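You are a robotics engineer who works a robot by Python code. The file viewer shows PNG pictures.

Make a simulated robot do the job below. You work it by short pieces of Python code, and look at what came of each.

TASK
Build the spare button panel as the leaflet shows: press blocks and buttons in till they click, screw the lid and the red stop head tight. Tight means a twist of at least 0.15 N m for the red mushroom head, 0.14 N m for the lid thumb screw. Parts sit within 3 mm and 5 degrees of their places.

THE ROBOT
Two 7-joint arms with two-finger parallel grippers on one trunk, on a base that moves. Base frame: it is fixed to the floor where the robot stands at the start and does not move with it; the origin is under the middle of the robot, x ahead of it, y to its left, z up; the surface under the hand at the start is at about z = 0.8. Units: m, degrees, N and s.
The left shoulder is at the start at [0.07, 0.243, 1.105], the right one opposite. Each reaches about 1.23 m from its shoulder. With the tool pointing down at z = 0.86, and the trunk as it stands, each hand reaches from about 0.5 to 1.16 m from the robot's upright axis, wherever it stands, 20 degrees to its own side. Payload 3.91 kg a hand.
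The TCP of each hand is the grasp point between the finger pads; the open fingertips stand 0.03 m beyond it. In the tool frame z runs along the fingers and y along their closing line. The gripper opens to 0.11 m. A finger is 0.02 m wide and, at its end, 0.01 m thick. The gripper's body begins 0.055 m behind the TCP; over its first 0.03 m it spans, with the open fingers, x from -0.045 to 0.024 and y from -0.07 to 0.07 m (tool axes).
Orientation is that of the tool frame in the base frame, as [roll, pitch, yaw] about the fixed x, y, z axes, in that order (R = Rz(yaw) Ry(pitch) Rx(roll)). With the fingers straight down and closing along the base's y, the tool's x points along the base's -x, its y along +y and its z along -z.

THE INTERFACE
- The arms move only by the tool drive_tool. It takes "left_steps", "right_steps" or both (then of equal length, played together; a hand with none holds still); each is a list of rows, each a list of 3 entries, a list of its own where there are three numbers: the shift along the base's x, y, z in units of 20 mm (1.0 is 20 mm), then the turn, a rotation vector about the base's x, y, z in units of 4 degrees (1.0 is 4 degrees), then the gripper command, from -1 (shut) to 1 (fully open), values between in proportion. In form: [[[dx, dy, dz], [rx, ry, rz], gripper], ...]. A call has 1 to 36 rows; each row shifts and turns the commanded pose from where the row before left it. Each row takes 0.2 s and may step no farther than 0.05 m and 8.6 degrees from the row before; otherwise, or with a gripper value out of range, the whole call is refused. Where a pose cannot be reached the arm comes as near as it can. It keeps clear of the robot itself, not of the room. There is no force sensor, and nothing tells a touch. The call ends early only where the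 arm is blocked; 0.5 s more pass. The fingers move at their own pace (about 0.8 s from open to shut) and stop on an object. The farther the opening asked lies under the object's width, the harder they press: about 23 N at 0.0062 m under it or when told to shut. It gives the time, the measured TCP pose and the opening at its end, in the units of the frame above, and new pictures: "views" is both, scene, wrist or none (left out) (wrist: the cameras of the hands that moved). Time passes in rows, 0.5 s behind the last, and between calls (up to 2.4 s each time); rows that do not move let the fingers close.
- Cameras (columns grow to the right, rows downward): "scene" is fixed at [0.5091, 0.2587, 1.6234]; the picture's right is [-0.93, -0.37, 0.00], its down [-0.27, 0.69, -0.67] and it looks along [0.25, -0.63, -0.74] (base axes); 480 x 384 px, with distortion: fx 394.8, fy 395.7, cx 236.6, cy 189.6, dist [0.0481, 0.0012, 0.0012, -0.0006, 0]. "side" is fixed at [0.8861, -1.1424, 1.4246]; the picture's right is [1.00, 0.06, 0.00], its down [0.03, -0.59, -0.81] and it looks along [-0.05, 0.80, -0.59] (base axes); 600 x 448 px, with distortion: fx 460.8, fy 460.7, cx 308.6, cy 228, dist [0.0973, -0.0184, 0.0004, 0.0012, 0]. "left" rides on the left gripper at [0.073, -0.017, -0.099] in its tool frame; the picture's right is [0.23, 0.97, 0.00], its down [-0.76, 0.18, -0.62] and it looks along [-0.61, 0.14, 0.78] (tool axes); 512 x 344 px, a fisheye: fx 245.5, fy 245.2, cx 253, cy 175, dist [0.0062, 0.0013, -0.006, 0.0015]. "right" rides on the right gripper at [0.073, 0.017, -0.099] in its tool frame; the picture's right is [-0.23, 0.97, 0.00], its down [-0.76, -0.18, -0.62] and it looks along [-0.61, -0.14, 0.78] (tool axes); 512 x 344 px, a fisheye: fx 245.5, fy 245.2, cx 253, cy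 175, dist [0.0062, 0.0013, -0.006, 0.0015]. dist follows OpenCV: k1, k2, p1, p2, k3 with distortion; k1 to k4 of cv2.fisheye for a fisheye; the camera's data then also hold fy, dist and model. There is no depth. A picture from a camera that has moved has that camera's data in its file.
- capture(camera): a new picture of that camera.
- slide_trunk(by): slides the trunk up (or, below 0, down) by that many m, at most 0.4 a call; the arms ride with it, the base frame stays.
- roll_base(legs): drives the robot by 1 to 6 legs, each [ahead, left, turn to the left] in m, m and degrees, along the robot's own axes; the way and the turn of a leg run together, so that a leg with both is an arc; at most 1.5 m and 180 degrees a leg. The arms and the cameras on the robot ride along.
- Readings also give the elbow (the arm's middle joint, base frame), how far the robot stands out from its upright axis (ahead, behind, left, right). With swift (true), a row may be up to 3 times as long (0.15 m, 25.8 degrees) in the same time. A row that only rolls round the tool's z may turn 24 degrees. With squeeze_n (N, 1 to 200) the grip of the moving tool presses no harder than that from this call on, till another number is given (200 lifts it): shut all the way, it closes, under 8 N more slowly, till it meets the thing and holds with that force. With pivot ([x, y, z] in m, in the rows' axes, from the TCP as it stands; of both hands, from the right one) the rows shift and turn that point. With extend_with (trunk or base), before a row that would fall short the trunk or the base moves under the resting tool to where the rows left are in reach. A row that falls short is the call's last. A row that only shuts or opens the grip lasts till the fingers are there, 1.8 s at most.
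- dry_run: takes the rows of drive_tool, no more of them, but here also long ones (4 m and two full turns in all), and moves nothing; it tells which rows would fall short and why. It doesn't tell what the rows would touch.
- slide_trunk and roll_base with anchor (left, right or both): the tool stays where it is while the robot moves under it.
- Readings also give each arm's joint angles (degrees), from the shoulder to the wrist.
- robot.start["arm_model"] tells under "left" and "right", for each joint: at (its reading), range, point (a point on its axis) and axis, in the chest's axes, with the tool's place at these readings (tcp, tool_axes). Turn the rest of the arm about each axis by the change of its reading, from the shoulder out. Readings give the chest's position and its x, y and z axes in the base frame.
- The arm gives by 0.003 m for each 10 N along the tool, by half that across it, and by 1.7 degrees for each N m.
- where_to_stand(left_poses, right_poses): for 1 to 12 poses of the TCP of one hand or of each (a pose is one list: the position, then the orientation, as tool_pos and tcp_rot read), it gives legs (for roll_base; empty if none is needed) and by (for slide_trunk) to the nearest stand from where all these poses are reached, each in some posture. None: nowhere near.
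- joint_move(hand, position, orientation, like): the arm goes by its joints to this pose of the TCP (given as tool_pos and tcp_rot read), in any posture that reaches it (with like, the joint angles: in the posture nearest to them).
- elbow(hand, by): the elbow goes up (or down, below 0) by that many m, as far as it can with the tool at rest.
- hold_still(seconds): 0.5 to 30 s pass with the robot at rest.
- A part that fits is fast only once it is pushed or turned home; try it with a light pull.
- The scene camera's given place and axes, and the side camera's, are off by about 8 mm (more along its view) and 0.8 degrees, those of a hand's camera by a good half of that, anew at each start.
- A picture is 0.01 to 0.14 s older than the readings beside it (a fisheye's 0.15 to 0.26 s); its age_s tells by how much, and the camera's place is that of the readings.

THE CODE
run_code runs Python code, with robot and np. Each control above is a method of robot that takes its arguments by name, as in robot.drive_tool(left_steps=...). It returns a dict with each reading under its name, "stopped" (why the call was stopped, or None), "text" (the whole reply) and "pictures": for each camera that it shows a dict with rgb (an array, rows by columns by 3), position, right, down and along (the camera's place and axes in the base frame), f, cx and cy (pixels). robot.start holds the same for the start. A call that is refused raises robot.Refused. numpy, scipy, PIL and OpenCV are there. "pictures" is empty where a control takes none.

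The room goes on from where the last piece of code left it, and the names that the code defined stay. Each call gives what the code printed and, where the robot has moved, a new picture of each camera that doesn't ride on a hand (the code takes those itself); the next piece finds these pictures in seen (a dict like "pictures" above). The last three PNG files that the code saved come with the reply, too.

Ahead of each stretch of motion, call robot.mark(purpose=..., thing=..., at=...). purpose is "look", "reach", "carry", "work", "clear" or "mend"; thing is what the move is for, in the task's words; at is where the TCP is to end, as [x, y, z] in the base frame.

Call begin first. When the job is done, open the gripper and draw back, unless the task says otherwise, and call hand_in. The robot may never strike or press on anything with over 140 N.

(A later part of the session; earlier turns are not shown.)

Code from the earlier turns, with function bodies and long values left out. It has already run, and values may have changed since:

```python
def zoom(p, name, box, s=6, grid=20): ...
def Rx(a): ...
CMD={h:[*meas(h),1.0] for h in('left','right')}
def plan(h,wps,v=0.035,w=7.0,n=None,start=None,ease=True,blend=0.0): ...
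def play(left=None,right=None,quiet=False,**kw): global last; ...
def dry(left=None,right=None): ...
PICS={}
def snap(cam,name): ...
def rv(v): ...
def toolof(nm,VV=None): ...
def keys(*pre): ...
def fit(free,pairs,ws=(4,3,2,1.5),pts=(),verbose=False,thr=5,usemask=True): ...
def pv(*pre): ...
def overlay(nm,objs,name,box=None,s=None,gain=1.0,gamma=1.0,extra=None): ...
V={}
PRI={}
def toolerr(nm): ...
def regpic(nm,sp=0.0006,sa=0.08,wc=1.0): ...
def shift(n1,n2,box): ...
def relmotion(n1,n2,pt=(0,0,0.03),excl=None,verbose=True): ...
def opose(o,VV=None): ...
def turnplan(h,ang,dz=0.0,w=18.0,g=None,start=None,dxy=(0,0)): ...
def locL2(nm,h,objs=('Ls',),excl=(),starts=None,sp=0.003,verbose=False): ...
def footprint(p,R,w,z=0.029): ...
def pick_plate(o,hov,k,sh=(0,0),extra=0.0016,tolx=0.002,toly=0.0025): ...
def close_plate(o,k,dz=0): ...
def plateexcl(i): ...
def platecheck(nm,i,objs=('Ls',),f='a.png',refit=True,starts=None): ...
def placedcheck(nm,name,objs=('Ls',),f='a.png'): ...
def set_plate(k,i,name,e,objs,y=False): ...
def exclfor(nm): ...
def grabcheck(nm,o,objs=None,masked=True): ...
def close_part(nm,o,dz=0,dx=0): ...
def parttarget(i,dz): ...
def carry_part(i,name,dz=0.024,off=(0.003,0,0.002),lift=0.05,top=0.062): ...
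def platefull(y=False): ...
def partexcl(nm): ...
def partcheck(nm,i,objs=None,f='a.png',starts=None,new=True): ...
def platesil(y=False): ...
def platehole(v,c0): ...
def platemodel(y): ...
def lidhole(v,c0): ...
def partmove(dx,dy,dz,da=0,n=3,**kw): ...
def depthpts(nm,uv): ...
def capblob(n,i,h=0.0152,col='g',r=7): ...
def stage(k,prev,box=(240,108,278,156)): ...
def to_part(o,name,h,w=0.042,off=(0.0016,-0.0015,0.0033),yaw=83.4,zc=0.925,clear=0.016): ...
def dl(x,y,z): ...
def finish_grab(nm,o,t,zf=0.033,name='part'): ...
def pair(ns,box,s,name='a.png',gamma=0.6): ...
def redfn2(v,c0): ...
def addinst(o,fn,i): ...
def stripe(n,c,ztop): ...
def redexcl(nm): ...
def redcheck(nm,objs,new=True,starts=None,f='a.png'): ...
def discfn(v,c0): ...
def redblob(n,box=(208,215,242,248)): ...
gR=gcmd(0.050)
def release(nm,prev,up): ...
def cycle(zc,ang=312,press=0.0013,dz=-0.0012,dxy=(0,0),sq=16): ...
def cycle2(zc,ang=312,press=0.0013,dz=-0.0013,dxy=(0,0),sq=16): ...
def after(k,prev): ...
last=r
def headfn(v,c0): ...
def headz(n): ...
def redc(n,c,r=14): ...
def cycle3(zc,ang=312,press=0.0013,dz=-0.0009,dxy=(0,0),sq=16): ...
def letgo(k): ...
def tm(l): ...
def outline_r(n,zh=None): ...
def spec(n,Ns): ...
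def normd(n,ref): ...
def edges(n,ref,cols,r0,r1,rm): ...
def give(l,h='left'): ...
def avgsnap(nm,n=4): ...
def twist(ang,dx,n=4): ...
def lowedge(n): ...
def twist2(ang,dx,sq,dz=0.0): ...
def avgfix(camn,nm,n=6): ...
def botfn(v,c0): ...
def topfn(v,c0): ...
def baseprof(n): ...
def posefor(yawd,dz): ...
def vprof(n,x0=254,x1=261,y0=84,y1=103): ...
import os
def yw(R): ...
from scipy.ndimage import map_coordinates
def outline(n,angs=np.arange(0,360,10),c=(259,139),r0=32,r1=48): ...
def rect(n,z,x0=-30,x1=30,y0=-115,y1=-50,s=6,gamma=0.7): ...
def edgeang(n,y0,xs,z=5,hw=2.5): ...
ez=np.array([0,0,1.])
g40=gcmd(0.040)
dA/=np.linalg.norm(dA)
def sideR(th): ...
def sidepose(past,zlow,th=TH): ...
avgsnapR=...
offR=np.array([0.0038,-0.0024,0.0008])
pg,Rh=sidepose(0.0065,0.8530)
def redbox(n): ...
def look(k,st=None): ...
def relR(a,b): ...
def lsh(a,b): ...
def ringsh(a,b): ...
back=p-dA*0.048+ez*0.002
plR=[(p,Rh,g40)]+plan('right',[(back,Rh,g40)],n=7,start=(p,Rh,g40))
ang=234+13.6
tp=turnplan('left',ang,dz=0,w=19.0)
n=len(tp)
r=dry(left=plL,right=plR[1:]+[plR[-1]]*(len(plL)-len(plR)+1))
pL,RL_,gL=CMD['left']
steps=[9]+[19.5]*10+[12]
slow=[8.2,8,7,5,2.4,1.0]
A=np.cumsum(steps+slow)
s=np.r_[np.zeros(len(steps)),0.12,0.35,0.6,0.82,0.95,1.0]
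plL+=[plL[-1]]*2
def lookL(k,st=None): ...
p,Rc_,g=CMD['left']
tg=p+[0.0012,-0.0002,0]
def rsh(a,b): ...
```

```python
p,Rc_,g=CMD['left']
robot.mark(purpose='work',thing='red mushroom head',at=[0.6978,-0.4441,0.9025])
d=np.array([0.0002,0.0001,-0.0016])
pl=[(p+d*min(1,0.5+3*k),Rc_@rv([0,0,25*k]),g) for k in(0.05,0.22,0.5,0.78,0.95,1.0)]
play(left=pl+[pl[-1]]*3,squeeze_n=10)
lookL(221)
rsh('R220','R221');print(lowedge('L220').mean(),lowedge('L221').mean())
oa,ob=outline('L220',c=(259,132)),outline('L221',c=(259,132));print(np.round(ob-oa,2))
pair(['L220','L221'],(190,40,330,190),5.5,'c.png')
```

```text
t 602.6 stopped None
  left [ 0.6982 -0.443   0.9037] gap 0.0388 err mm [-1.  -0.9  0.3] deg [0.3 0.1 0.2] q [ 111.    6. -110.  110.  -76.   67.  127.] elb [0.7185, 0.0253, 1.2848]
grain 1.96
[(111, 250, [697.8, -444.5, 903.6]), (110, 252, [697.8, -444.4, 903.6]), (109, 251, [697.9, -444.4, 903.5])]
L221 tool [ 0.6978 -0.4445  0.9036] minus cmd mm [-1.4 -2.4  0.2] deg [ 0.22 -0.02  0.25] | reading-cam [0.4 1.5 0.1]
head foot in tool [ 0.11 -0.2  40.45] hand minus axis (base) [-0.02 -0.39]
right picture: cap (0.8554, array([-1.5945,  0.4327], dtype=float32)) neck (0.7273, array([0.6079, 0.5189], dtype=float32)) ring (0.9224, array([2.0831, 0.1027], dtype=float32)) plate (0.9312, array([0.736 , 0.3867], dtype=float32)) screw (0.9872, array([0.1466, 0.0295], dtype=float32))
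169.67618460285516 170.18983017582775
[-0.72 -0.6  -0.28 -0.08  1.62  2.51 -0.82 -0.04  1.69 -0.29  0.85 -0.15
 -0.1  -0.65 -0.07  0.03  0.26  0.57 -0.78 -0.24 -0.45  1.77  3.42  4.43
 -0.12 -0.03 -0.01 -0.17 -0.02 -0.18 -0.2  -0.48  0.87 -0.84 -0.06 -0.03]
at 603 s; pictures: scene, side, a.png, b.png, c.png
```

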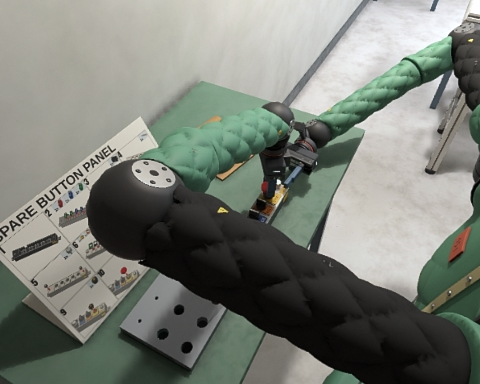

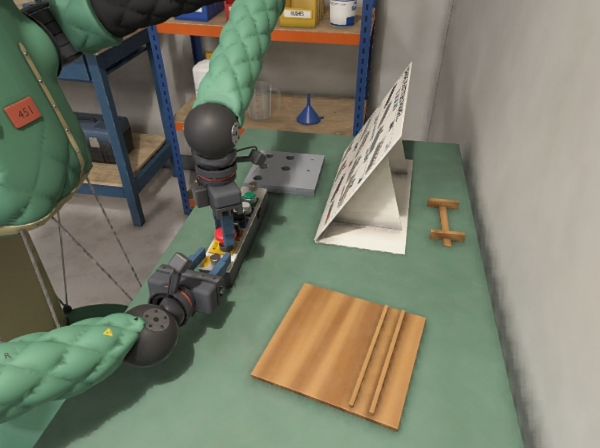

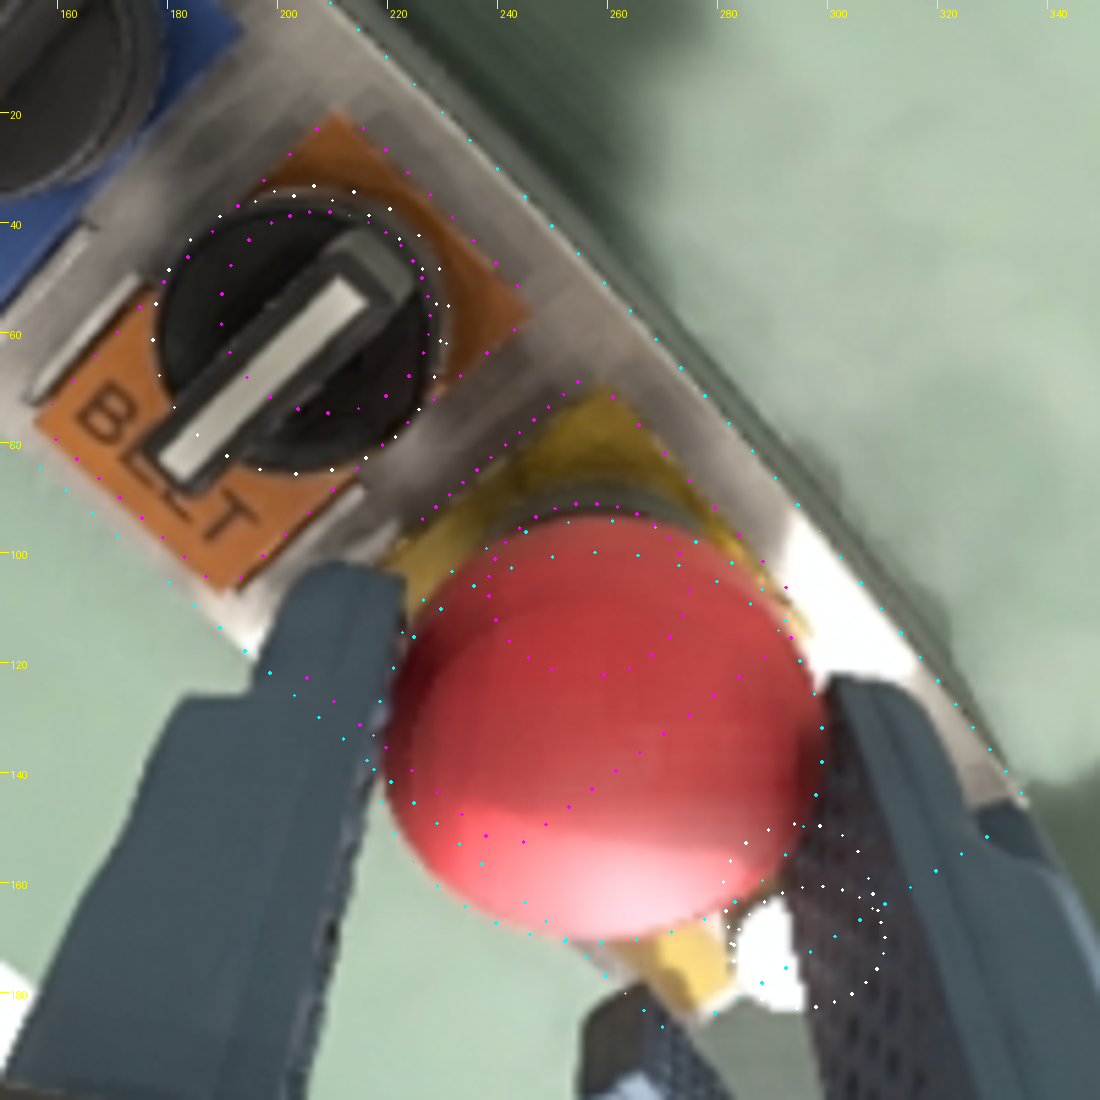

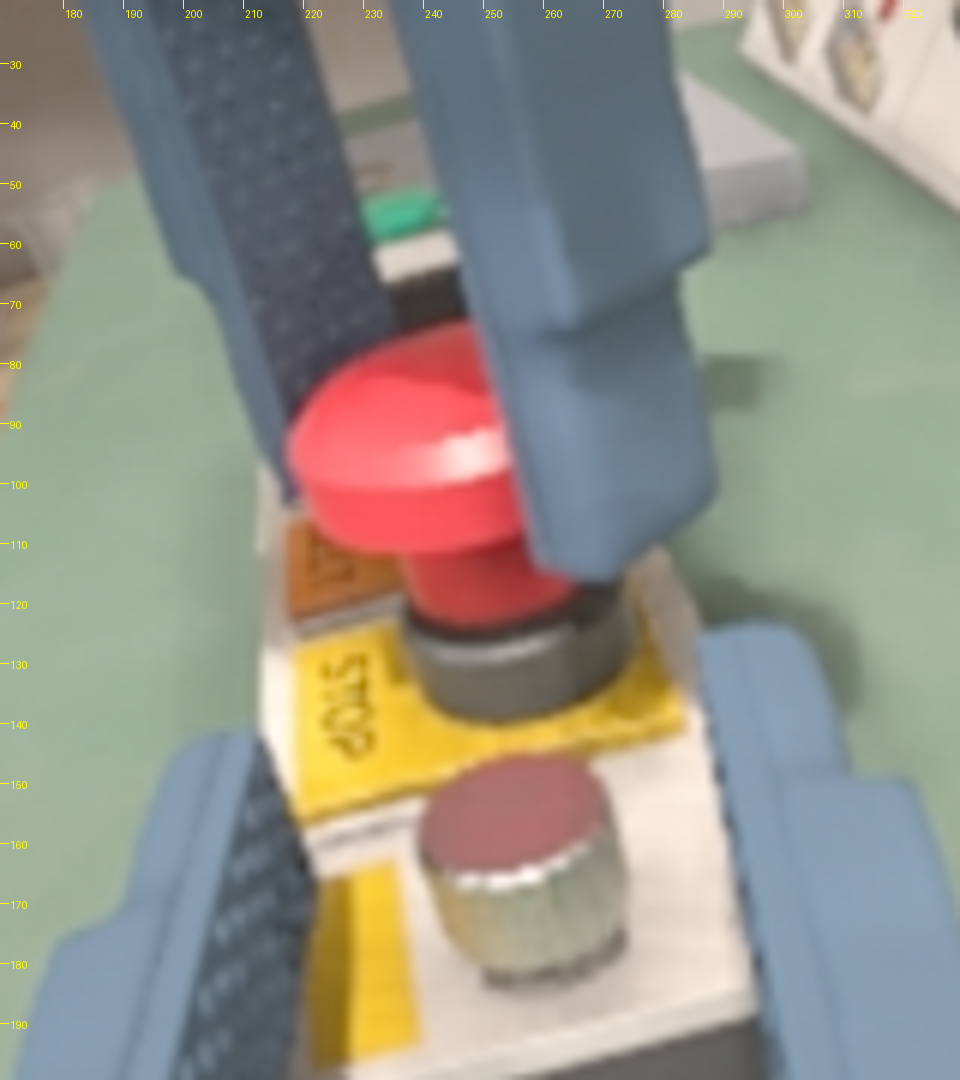

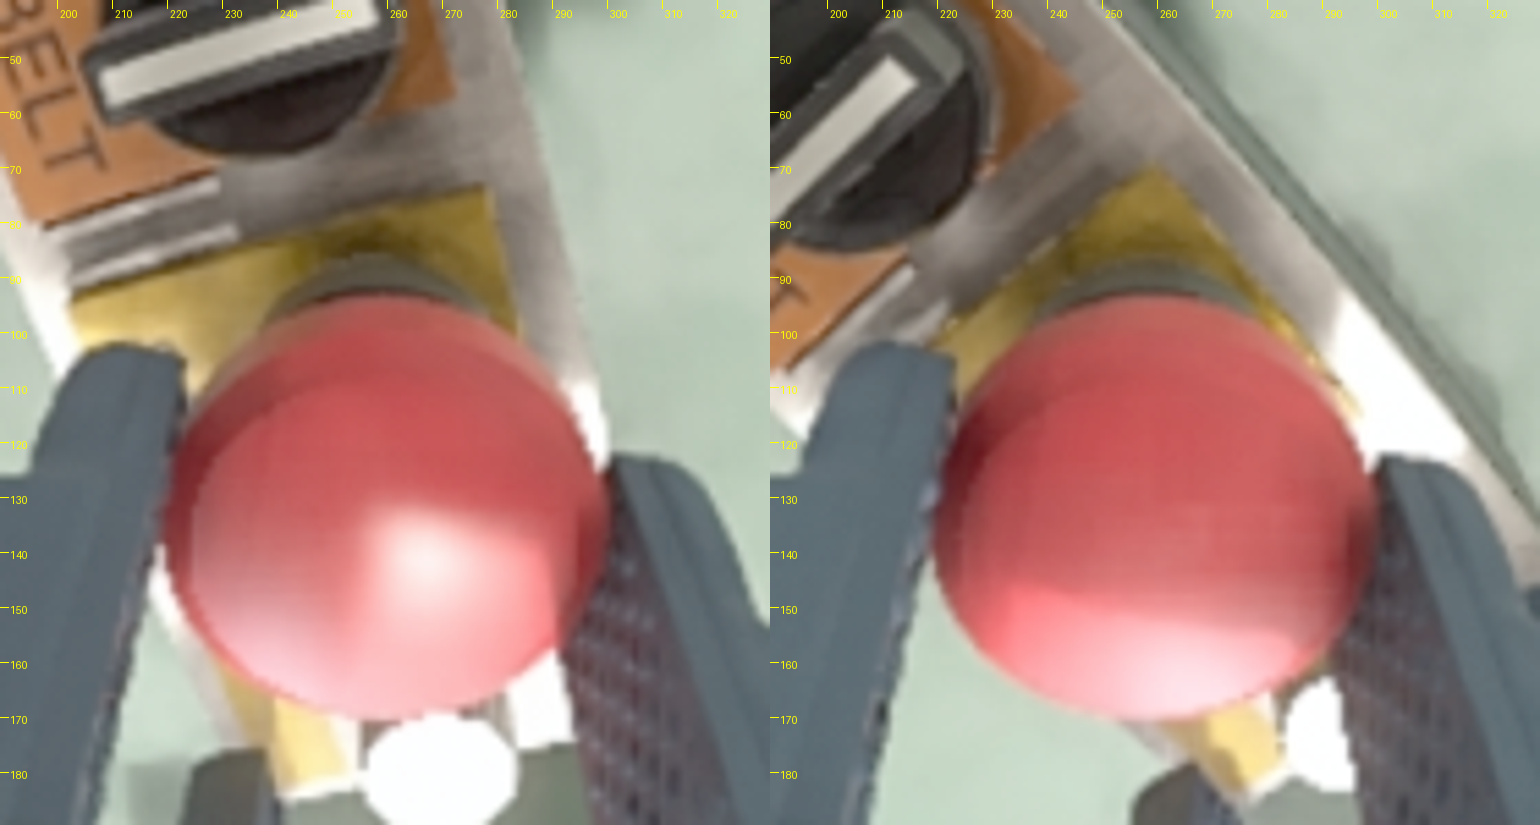

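```python
pair(['R219','R220','R221'],(210,68,285,162),7,'a.png',gamma=0.7)
def prof(n,p0,p1,w=1,ch=None,N=None):
    a=(PICS[n]['f32']/255)**2.2;p0=np.array(p0,float);p1=np.array(p1,float);L=np.linalg.norm(p1-p0);s=np.arange(0,L,0.1);d=(p1-p0)/L;nrm=np.array([-d[1],d[0]])
    f=ch(a) if ch else a.sum(2);v=0
    for o in np.arange(-w,w+0.1,0.5):
        P=p0+np.outer(s,d)+o*nrm;v=v+map_coordinates(f,[P[:,1],P[:,0]],order=1)
    g_=np.abs(np.gradient(v));k=np.argmax(g_);lo=max(0,k-20);ww=g_[lo:k+21];return (ww*s[lo:k+21]).sum()/ww.sum()
redch=lambda a:(a[...,0]-a[...,1])/(a[...,0]+a[...,1]+0.02)
yelch=lambda a:(a[...,0]-a[...,2])/(a.sum(2)+0.02)
def edges(n):
    return np.round([prof(n,(213,96),(222,96),ch=redch),prof(n,(226,104),(223,113),ch=redch),prof(n,(247,119),(247,128),ch=redch),prof(n,(235,133),(244,131),ch=yelch),prof(n,(253,135),(253,144),ch=yelch),prof(n,(266,131),(272,138),ch=yelch),prof(n,(213,140),(223,139),ch=yelch),prof(n,(230,150),(231,159),ch=yelch),prof(n,(274,140),(275,149),ch=yelch),prof(n,(234,160),(244,159))],2)
print('capL capLow neckFoot ringL ringLow ringR plateL plateLowL plateLowR screwL')
for n in('R219','R220','R221'): print(n,edges(n))
```

```text
capL capLow neckFoot ringL ringLow ringR plateL plateLowL plateLowR screwL
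R219 [2.42 7.17 6.22 3.98 4.17 3.56 4.72 4.85 4.33 4.49]
R220 [1.67 7.28 5.68 4.13 4.12 3.22 4.77 4.55 4.07 4.18]
R221 [3.64 6.68 5.8  5.05 4.18 4.15 5.53 4.72 4.4  4.46]
at 603 s; pictures: a.png
```

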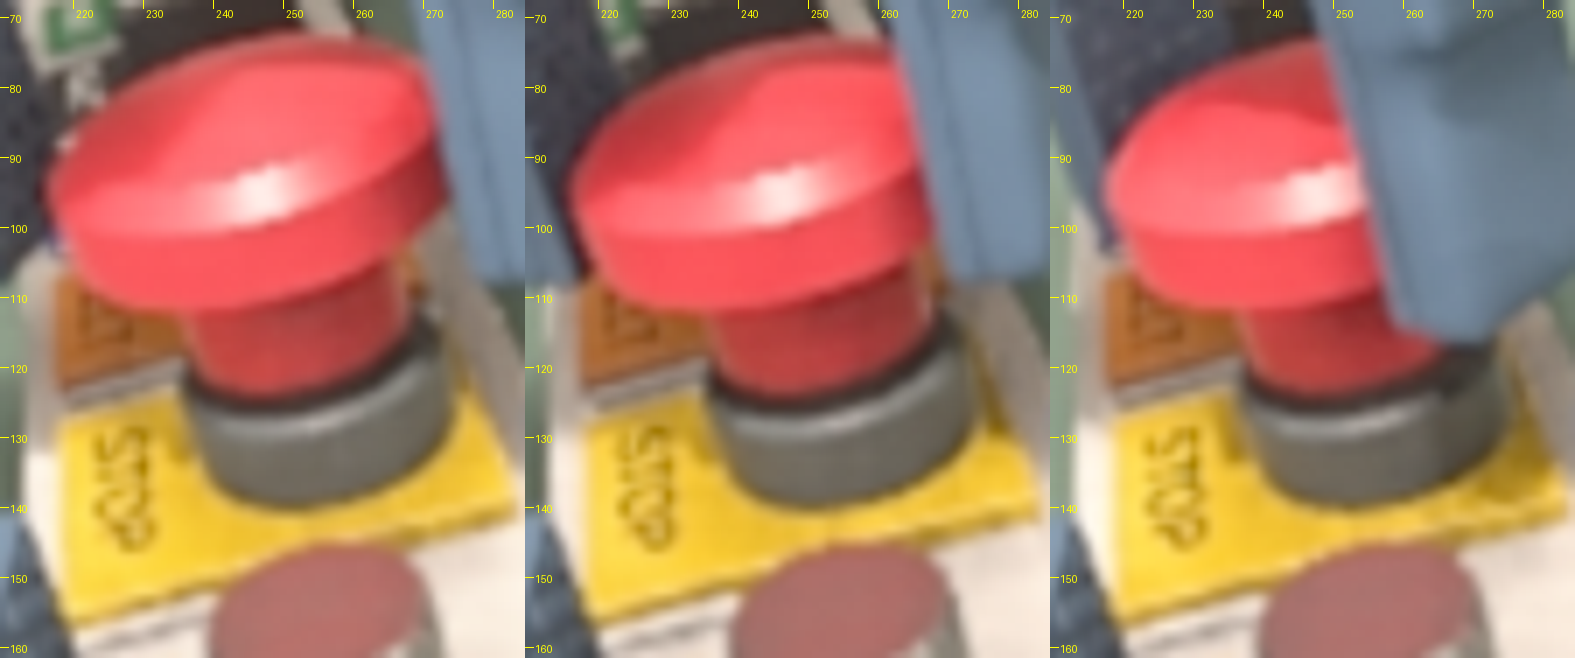

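```python
p,Rc_,g=CMD['left']
robot.mark(purpose='work',thing='stop base with red head',at=[0.6978,-0.4441,0.9075])
pl=[(p+[0,0,z],Rc_,g) for z in(0.0006,0.0012,0.0018,0.003,0.0045,0.0056,0.006)]
play(left=pl+[pl[-1]]*2,squeeze_n=3)
lookL(222)
for n in('R220','R221','R222'): print(n,edges(n))
print(lowedge('L221').mean(),lowedge('L222').mean());relmotion('L221','L222',excl=[(170,85,330,200)])
pair(['R221','R222'],(210,68,285,162),8,'b.png',gamma=0.7);os.remove('a.png')
```

```text
t 604.5 stopped None
  left [ 0.6993 -0.4431  0.9075] gap 0.0389 err mm [ 0.1 -1.  -1.9] deg [-0.2  0.1  0.3] q [ 111.    7. -110.  111.  -76.   67.  127.] elb [0.7212, 0.0257, 1.2887]
grain 9.62
[(111, 249, [698.9, -444.0, 906.4]), (108, 251, [698.8, -444.0, 906.2]), (107, 249, [698.8, -444.0, 906.1])]
L222 tool [ 0.6989 -0.444   0.9064] minus cmd mm [-0.3 -1.9 -3. ] deg [-0.2   0.17  0.41] | reading-cam [0.4 0.9 1.1]
head foot in tool [-0.7  -0.55 43.3 ] hand minus axis (base) [1.01 0.03]
R220 [1.67 7.28 5.68 4.13 4.12 3.22 4.77 4.55 4.07 4.18]
R221 [3.64 6.68 5.8  5.05 4.18 4.15 5.53 4.72 4.4  4.46]
R222 [4.7  0.86 0.88 6.3  2.57 2.37 5.5  4.75 4.38 4.39]
170.18983017582775 171.1532978787356
rel L221 L222 mm [0.77 0.12 3.38] deg [-0.5  -0.28  0.06] n 76 med 0.279
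at 605 s; pictures: scene, side, b.png
```

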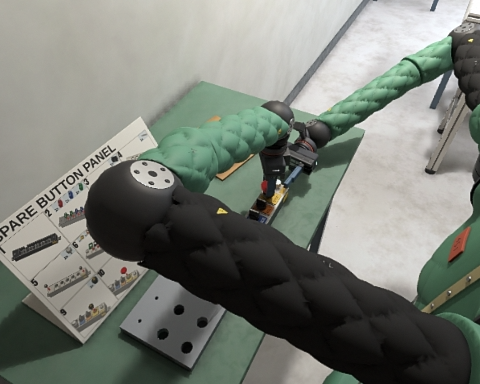

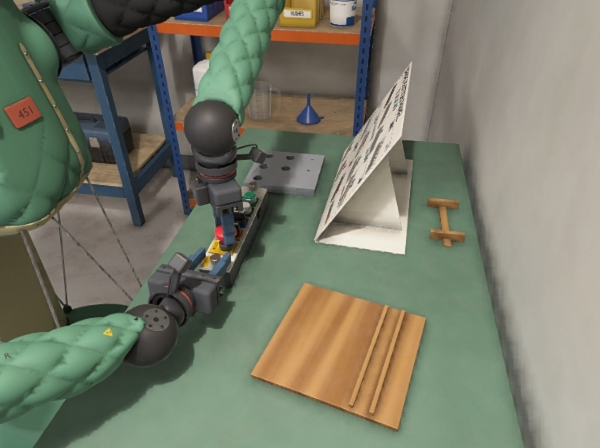

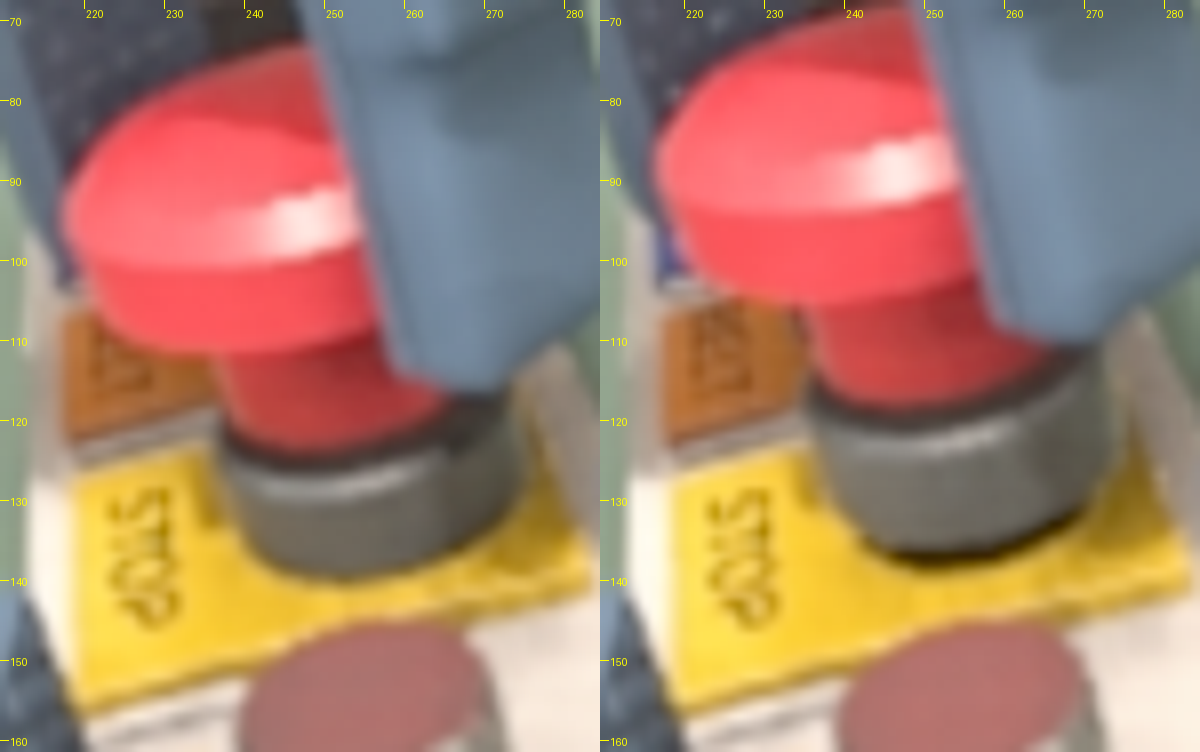

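```python
p,Rc_,g=CMD['left'];top=p+[-0.0007,-0.0001,0.014]
offR=np.array([0.0029,-0.0020,0.0002])
pgh,_=sidepose(0.0065,0.8570);tg=pgh-offR;print(CMD['right'][0],tg)
robot.mark(purpose='mend',thing='stop base with red head',at=[float(x) for x in top])
plL=[(p+(top-p)*k,Rc_,g) for k in(0.0,0.05,0.25,0.55,0.8,0.95,1.0)]
pR=CMD['right'][0]
plR=[(pR,Rh,g40)]*3+plan('right',[(tg,Rh,g40)],n=8)
plR+=[plR[-1]]*2
r=dry(left=plL+[plL[-1]]*(len(plR)-len(plL)),right=plR)
if 'every row is in reach' in r['text']:
    play(left=plL,right=plR,squeeze_n=200)
    avgsnapR('R223',6);avgsnap('L223',4);avgfix('side','sd223',3)
    V['iR.z']=0.0184+0.018;V['iSd.z']=0.005+0.018
    PICS['R223']['excl']=[]
    overlay('R223',['Ls','qY','hdR','iSd','iR'],'a.png',(185,40,335,260),5,gamma=0.8)
    overlay('L223',['Ls','qY','hdR','iR','qO','i4d'],'b.png',(150,0,380,230),4.5,gamma=0.8)
```

```text
[ 0.6788 -0.5103  0.8693] [ 0.6898 -0.4638  0.8699]
every row is in reach
t 607.2 stopped None
  left [ 0.6983 -0.4432  0.9216] gap 0.0382 err mm [-0.2 -1.  -1.8] deg [-0.1  0.2  0.3] q [ 112.    7. -109.  111.  -74.   67.  127.] elb [0.7171, 0.0307, 1.2986]
grain 10.4
at 607 s; pictures: scene, side, a.png, b.png
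```

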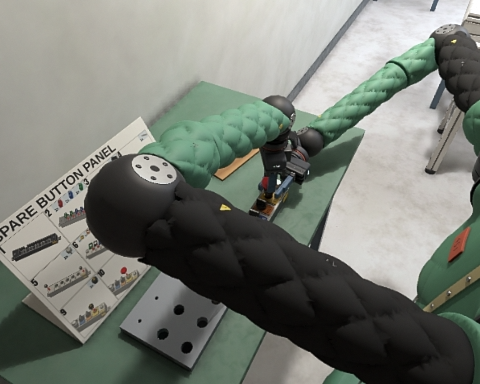

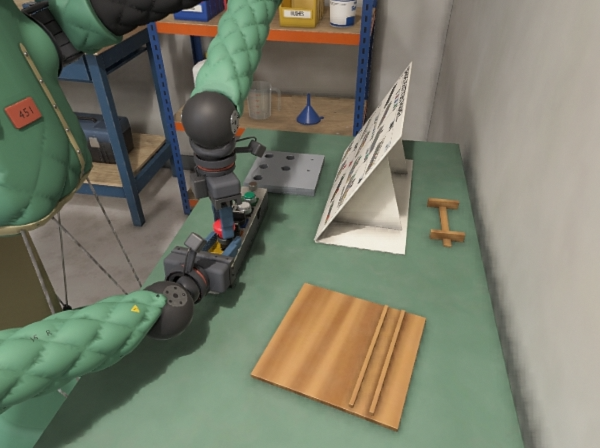

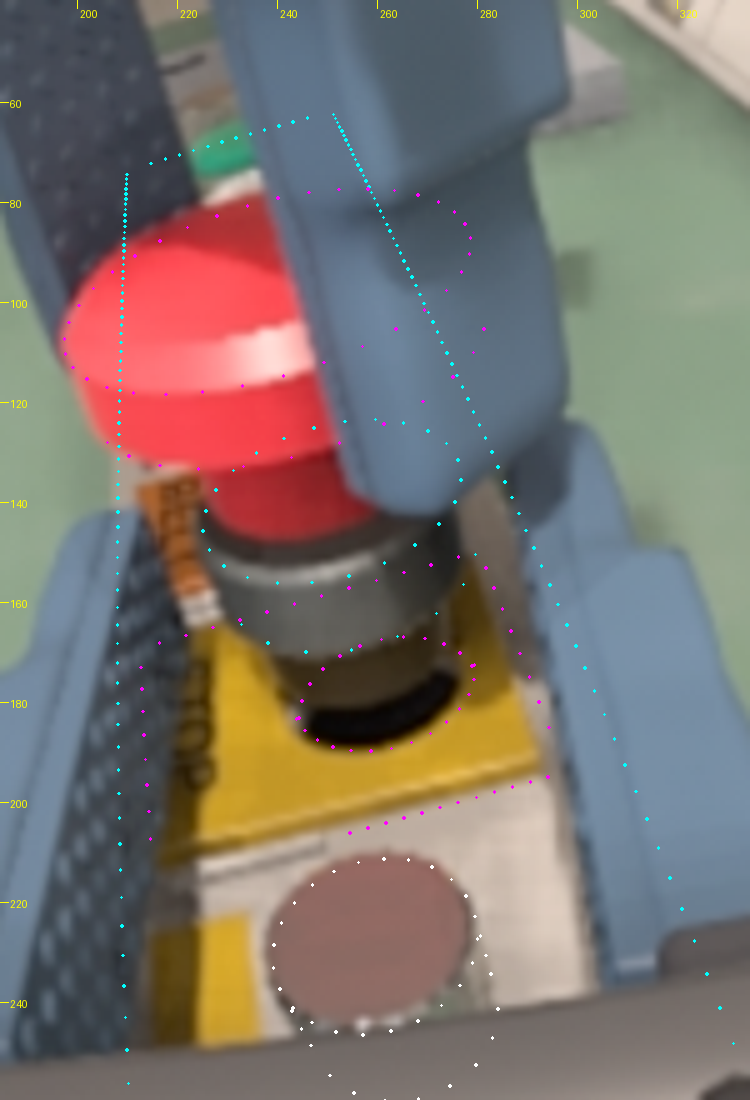

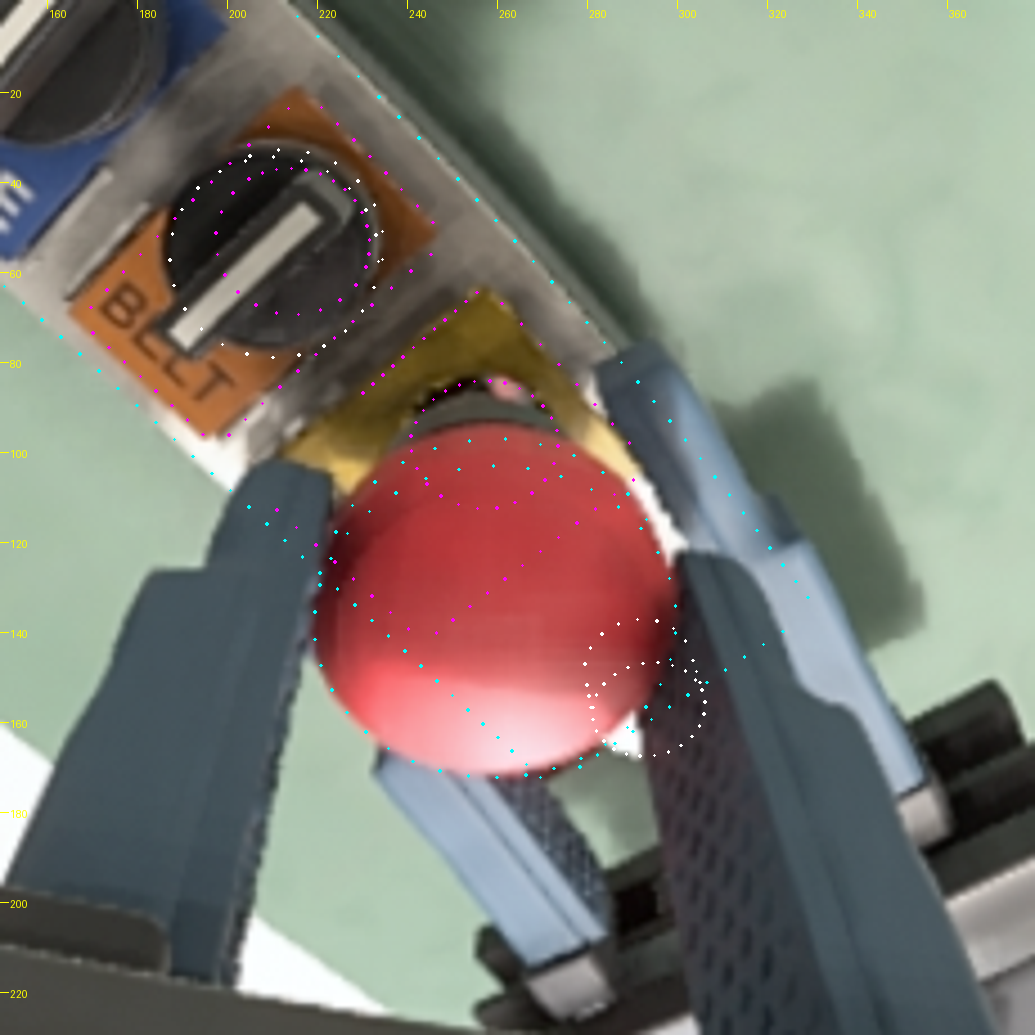

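```python
def ringfit(n,excl,z0):
    t,R=locL2(n,'right',objs=['Ls','hdR'],excl=[(150,0,300,182)],starts=[(dx,dy,dz) for dx in(0,0.002) for dy in(-0.002,0) for dz in(-0.001,0.001)])
    PICS[n]['excl']=excl
    for k,v in(('iSd.x',0.006),('iSd.y',-0.0862),('iSd.z',0.005+z0),('iR.x',0.006),('iR.y',-0.0862),('iR.z',0.0184+z0)): V[k]=v;PRI[k]=(v,0.001)
    fit(['iSd.x','iSd.z'],[(n,'iSd')],ws=(3,2,1.5),thr=2);fit(['iR.x','iR.z'],[(n,'iR')],ws=(3,2,1.5),thr=2);pv('iSd');pv('iR')
    print('ring foot in tool',np.round((opose('iSd')[0]-t)@R*1e3,2),'head foot in tool',np.round((opose('iR')[0]-t)@R*1e3,2),'finger low corner z %.4f'%((t+R@[-0.01,0,0.03])[2]))
    overlay(n,['Ls','hdR','iSd','iR'],'a.png',(185,60,335,260),5.5,gamma=0.8)
ringfit('R223',[(238,0,305,144),(222,118,260,146)],0.018)
t2,R2=locL2('L223','left',objs=['Ls','qO','i4d'],excl=[(215,60,380,230)],starts=[(0,-0.002,0),(0,-0.002,-0.0015),(0,0,0),(-0.001,-0.001,-0.001)])
```

```text
[(17, 21, [692.0, -462.8, 867.2]), (17, 21, [692.0, -462.8, 867.2]), (17, 21, [692.0, -462.8, 867.2])]
R223 tool [ 0.692  -0.4628  0.8672] minus cmd mm [ 2.2  0.9 -2.6] deg [-0.07 -0.03  0.06] | reading-cam [ 0.8 -2.1  4.1]
iSd x=6.19(0.13) y=-86.20(0.00) z=23.03(0.11) c=0.00(0.00)
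iR x=5.45(0.10) y=-86.20(0.06) z=35.06(0.09) c=0.00(0.00)
ring foot in tool [ 2.6   1.57 19.48] head foot in tool [14.55  0.85 18.12] finger low corner z 0.8541
[(67, 123, [697.9, -444.2, 920.6]), (65, 123, [698.0, -444.3, 920.7]), (54, 120, [698.1, -443.1, 920.7])]
L223 tool [ 0.6979 -0.4442  0.9206] minus cmd mm [-0.6 -2.  -2.8] deg [-0.1   0.28  0.25] | reading-cam [0.4 1.  1. ]
at 607 s; pictures: a.png
```

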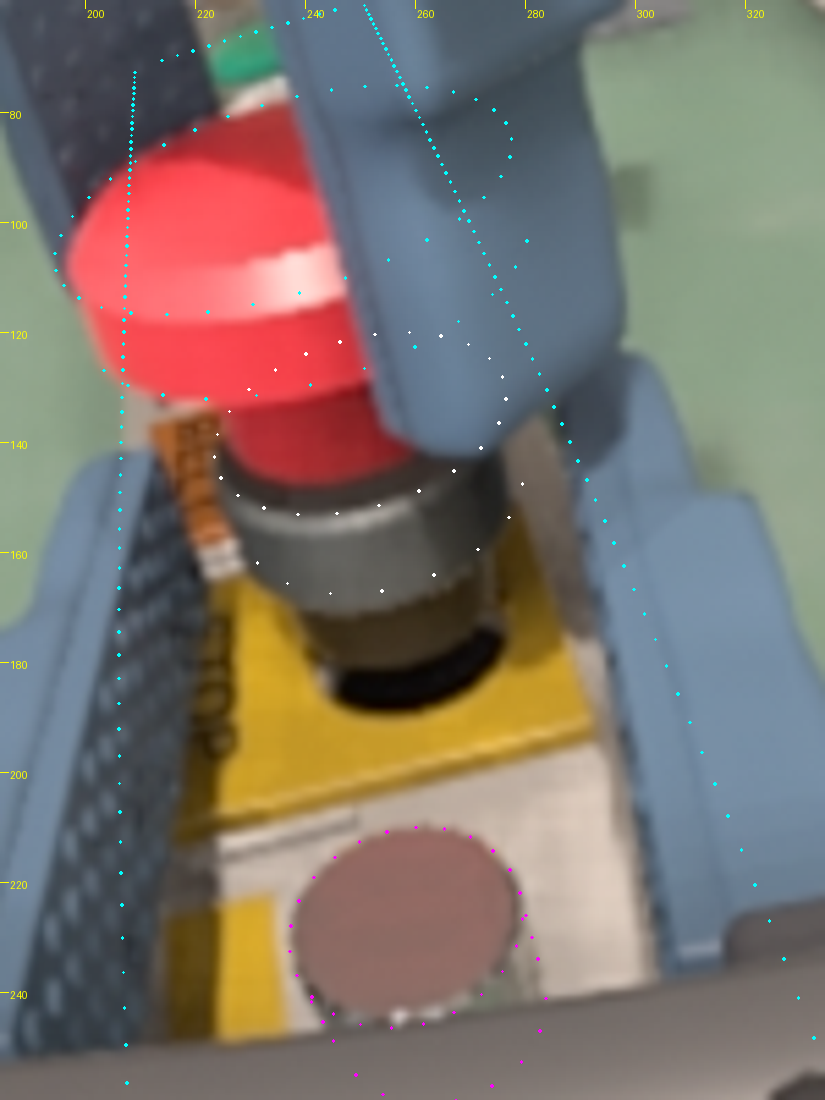

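```python
def locR(n,excl=(),objs=('Ls','hdR','qY'),sp=0.0007):
    regpic(n);PICS[n]['excl']=list(excl);t0=toolof(n)[0];want=PICS[n]['tp']+[0.0002,-0.0003,0.0012]
    for s,x in zip('xyz',want-t0): V['P_%s.%s'%(n,s)]+=x;PRI['P_%s.%s'%(n,s)]=(V['P_%s.%s'%(n,s)],sp)
    if objs: fit(keys('P_'+n),[(n,o) for o in objs],ws=(2.5,1.5,1.5),thr=3)
    toolerr(n);return toolof(n)
print(PICS['R223']['tp'])
t,R=locR('R223',objs=())
PICS['R223']['excl']=[(238,0,305,144),(222,118,260,146)]
for k,v in(('iSd.x',0.006),('iSd.y',-0.0862),('iSd.z',0.0225),('iR.x',0.006),('iR.y',-0.0862),('iR.z',0.0184+0.0175)): V[k]=v;PRI[k]=(v,0.001)
fit(['iSd.x','iSd.z'],[('R223','iSd')],ws=(3,2,1.5),thr=2);pv('iSd')
PICS['R223']['excl']=[(238,0,305,144)]
fit(['iR.x','iR.z'],[('R223','iR')],ws=(3,2,1.5),thr=2,usemask=False);pv('iR')
print('ring foot in tool',np.round((opose('iSd')[0]-t)@R*1e3,2),'head foot in tool',np.round((opose('iR')[0]-t)@R*1e3,2),'finger low corner z %.4f'%((t+R@[-0.01,0,0.03])[2]))
overlay('R223',['Ls','hdR','iSd','iR'],'a.png',(185,60,335,260),5.5,gamma=0.8)
```

```text
[ 0.6928 -0.4649  0.8713]
R223 tool [ 0.693  -0.4652  0.8725] minus cmd mm [ 3.2 -1.4  2.6] deg [-0.08 -0.03  0.06] | reading-cam [-0.2  0.3 -1.2]
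iSd x=6.20(0.11) y=-86.20(0.00) z=24.42(0.09) c=0.00(0.00)
iR x=6.74(0.14) y=-86.20(0.06) z=36.27(0.15) c=0.00(0.00)
ring foot in tool [-1.03  0.06 21.93] head foot in tool [10.77  0.6  20.75] finger low corner z 0.8594
at 607 s; pictures: a.png
```

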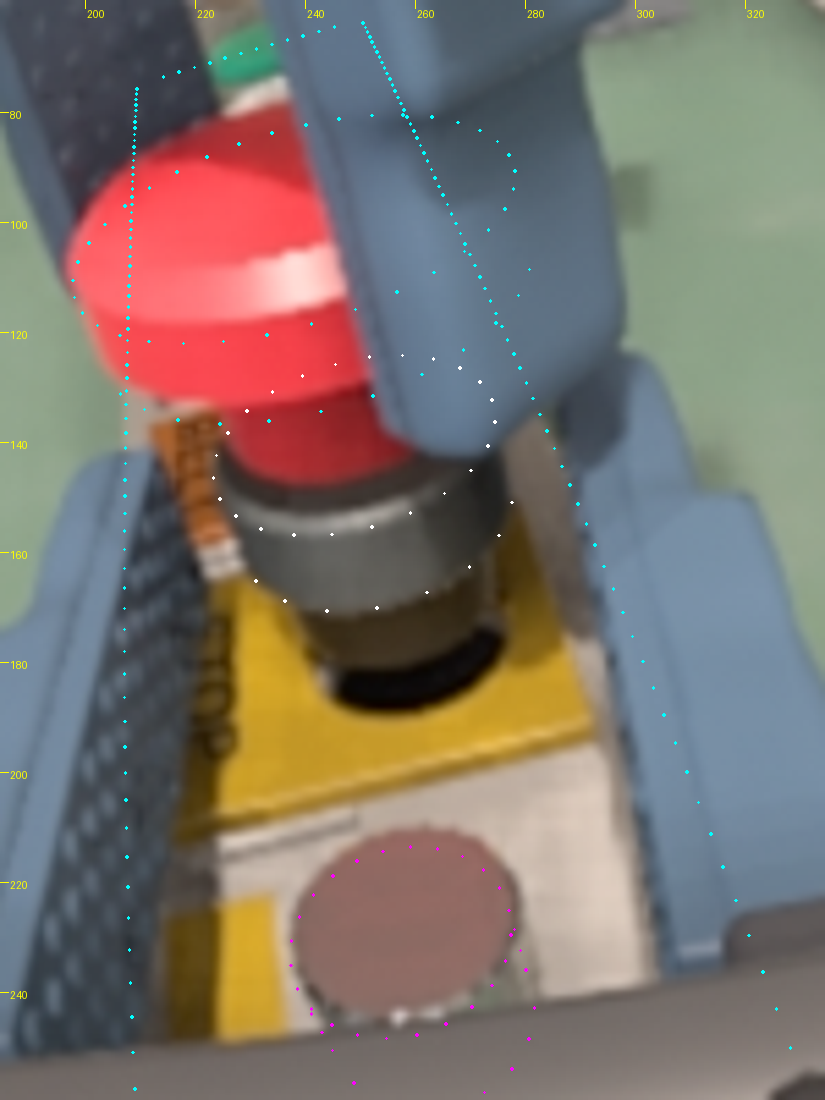

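```python
pR=CMD['right'][0]+Rh[:,1]*0.0002
robot.mark(purpose='work',thing='stop base',at=[0.693,-0.4652,0.871])
play(right=[(pR,Rh,-1)]*3,squeeze_n=200,quiet=True)
avgsnapR('R224',6);avgsnap('L224',4)
p,Rc_,g=CMD['left']
robot.mark(purpose='work',thing='red mushroom head',at=[0.6979,-0.4442,0.9195])
d=np.array([0,0,-0.0016])
pl=[(p+d*0.5,Rc_,g)]+[(p+d,Rc_@rv([0,0,30*k]),g) for k in(0.05,0.25,0.52,0.78,0.95,1.0)]
play(left=pl+[pl[-1]],squeeze_n=11.5)
a0=snap('right','R225q')
avgsnapR('R225',6);avgsnap('L225',4)
print(last['right_finger_gap'],last['right_tcp_rot'],last['right_tool_pos'])
def bgsh(a,b): print('bg shift: leaflet',shift(a,b,(310,5,420,90)),'bench',shift(a,b,(30,60,140,190)),'screw',shift(a,b,(234,205,284,246)),'tray',shift(a,b,(425,140,500,250)))
bgsh('R223','R224');bgsh('R224','R225q');bgsh('R224','R225')
oa,ob=outline('L224',c=(259,132)),outline('L225',c=(259,132));print(np.round(ob-oa,2))
pair(['L224','L225'],(190,40,330,190),5.5,'a.png');pair(['R224','R225'],(190,70,310,200),6.5,'b.png',gamma=0.7)
```

```text
grain 2.44
t 610.4 stopped None
  left [ 0.6978 -0.4418  0.9209] gap 0.0385 err mm [-0.7  0.4 -0.9] deg [-0.1  0.1  0.4] q [ 110.    8. -107.  111.  -76.   70.   98.] elb [0.7237, 0.0362, 1.2783]
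grain 1.1
0.0275 [179.6, -84.0, 76.6] [0.6922, -0.4648, 0.8691]
bg shift: leaflet (0.9983, array([0.0216, 0.1199], dtype=float32)) bench (0.994, array([0.2288, 0.1455], dtype=float32)) screw (0.7093, array([ 1.3029, -0.0085], dtype=float32)) tray (0.9994, array([0.0667, 0.0743], dtype=float32))
bg shift: leaflet (0.9965, array([-1.6668, -0.7826], dtype=float32)) bench (0.9864, array([-1.3868,  0.948 ], dtype=float32)) screw (0.9894, array([-0.2394, -0.7502], dtype=float32)) tray (0.9902, array([-0.1635, -1.127 ], dtype=float32))
bg shift: leaflet (0.997, array([-1.6583, -0.7949], dtype=float32)) bench (0.9863, array([-1.3874,  0.9486], dtype=float32)) screw (0.9894, array([-0.2427, -0.7697], dtype=float32)) tray (0.9886, array([-0.1403, -1.1187], dtype=float32))
[ 0.82  0.52 -0.08 -0.33  0.27 -0.07 -2.08 -2.67 -2.46 -2.65 -2.53 -2.32
 -1.64 -1.72 -1.44 -1.18 -0.78 -0.68 -0.19  0.06 -0.55  0.87  1.52  0.71
  0.91  0.95  1.24  1.3   1.8   1.69  0.33  0.17 -0.81 -0.84  1.29  0.88]
at 610 s; pictures: scene, side, a.png, b.png
```

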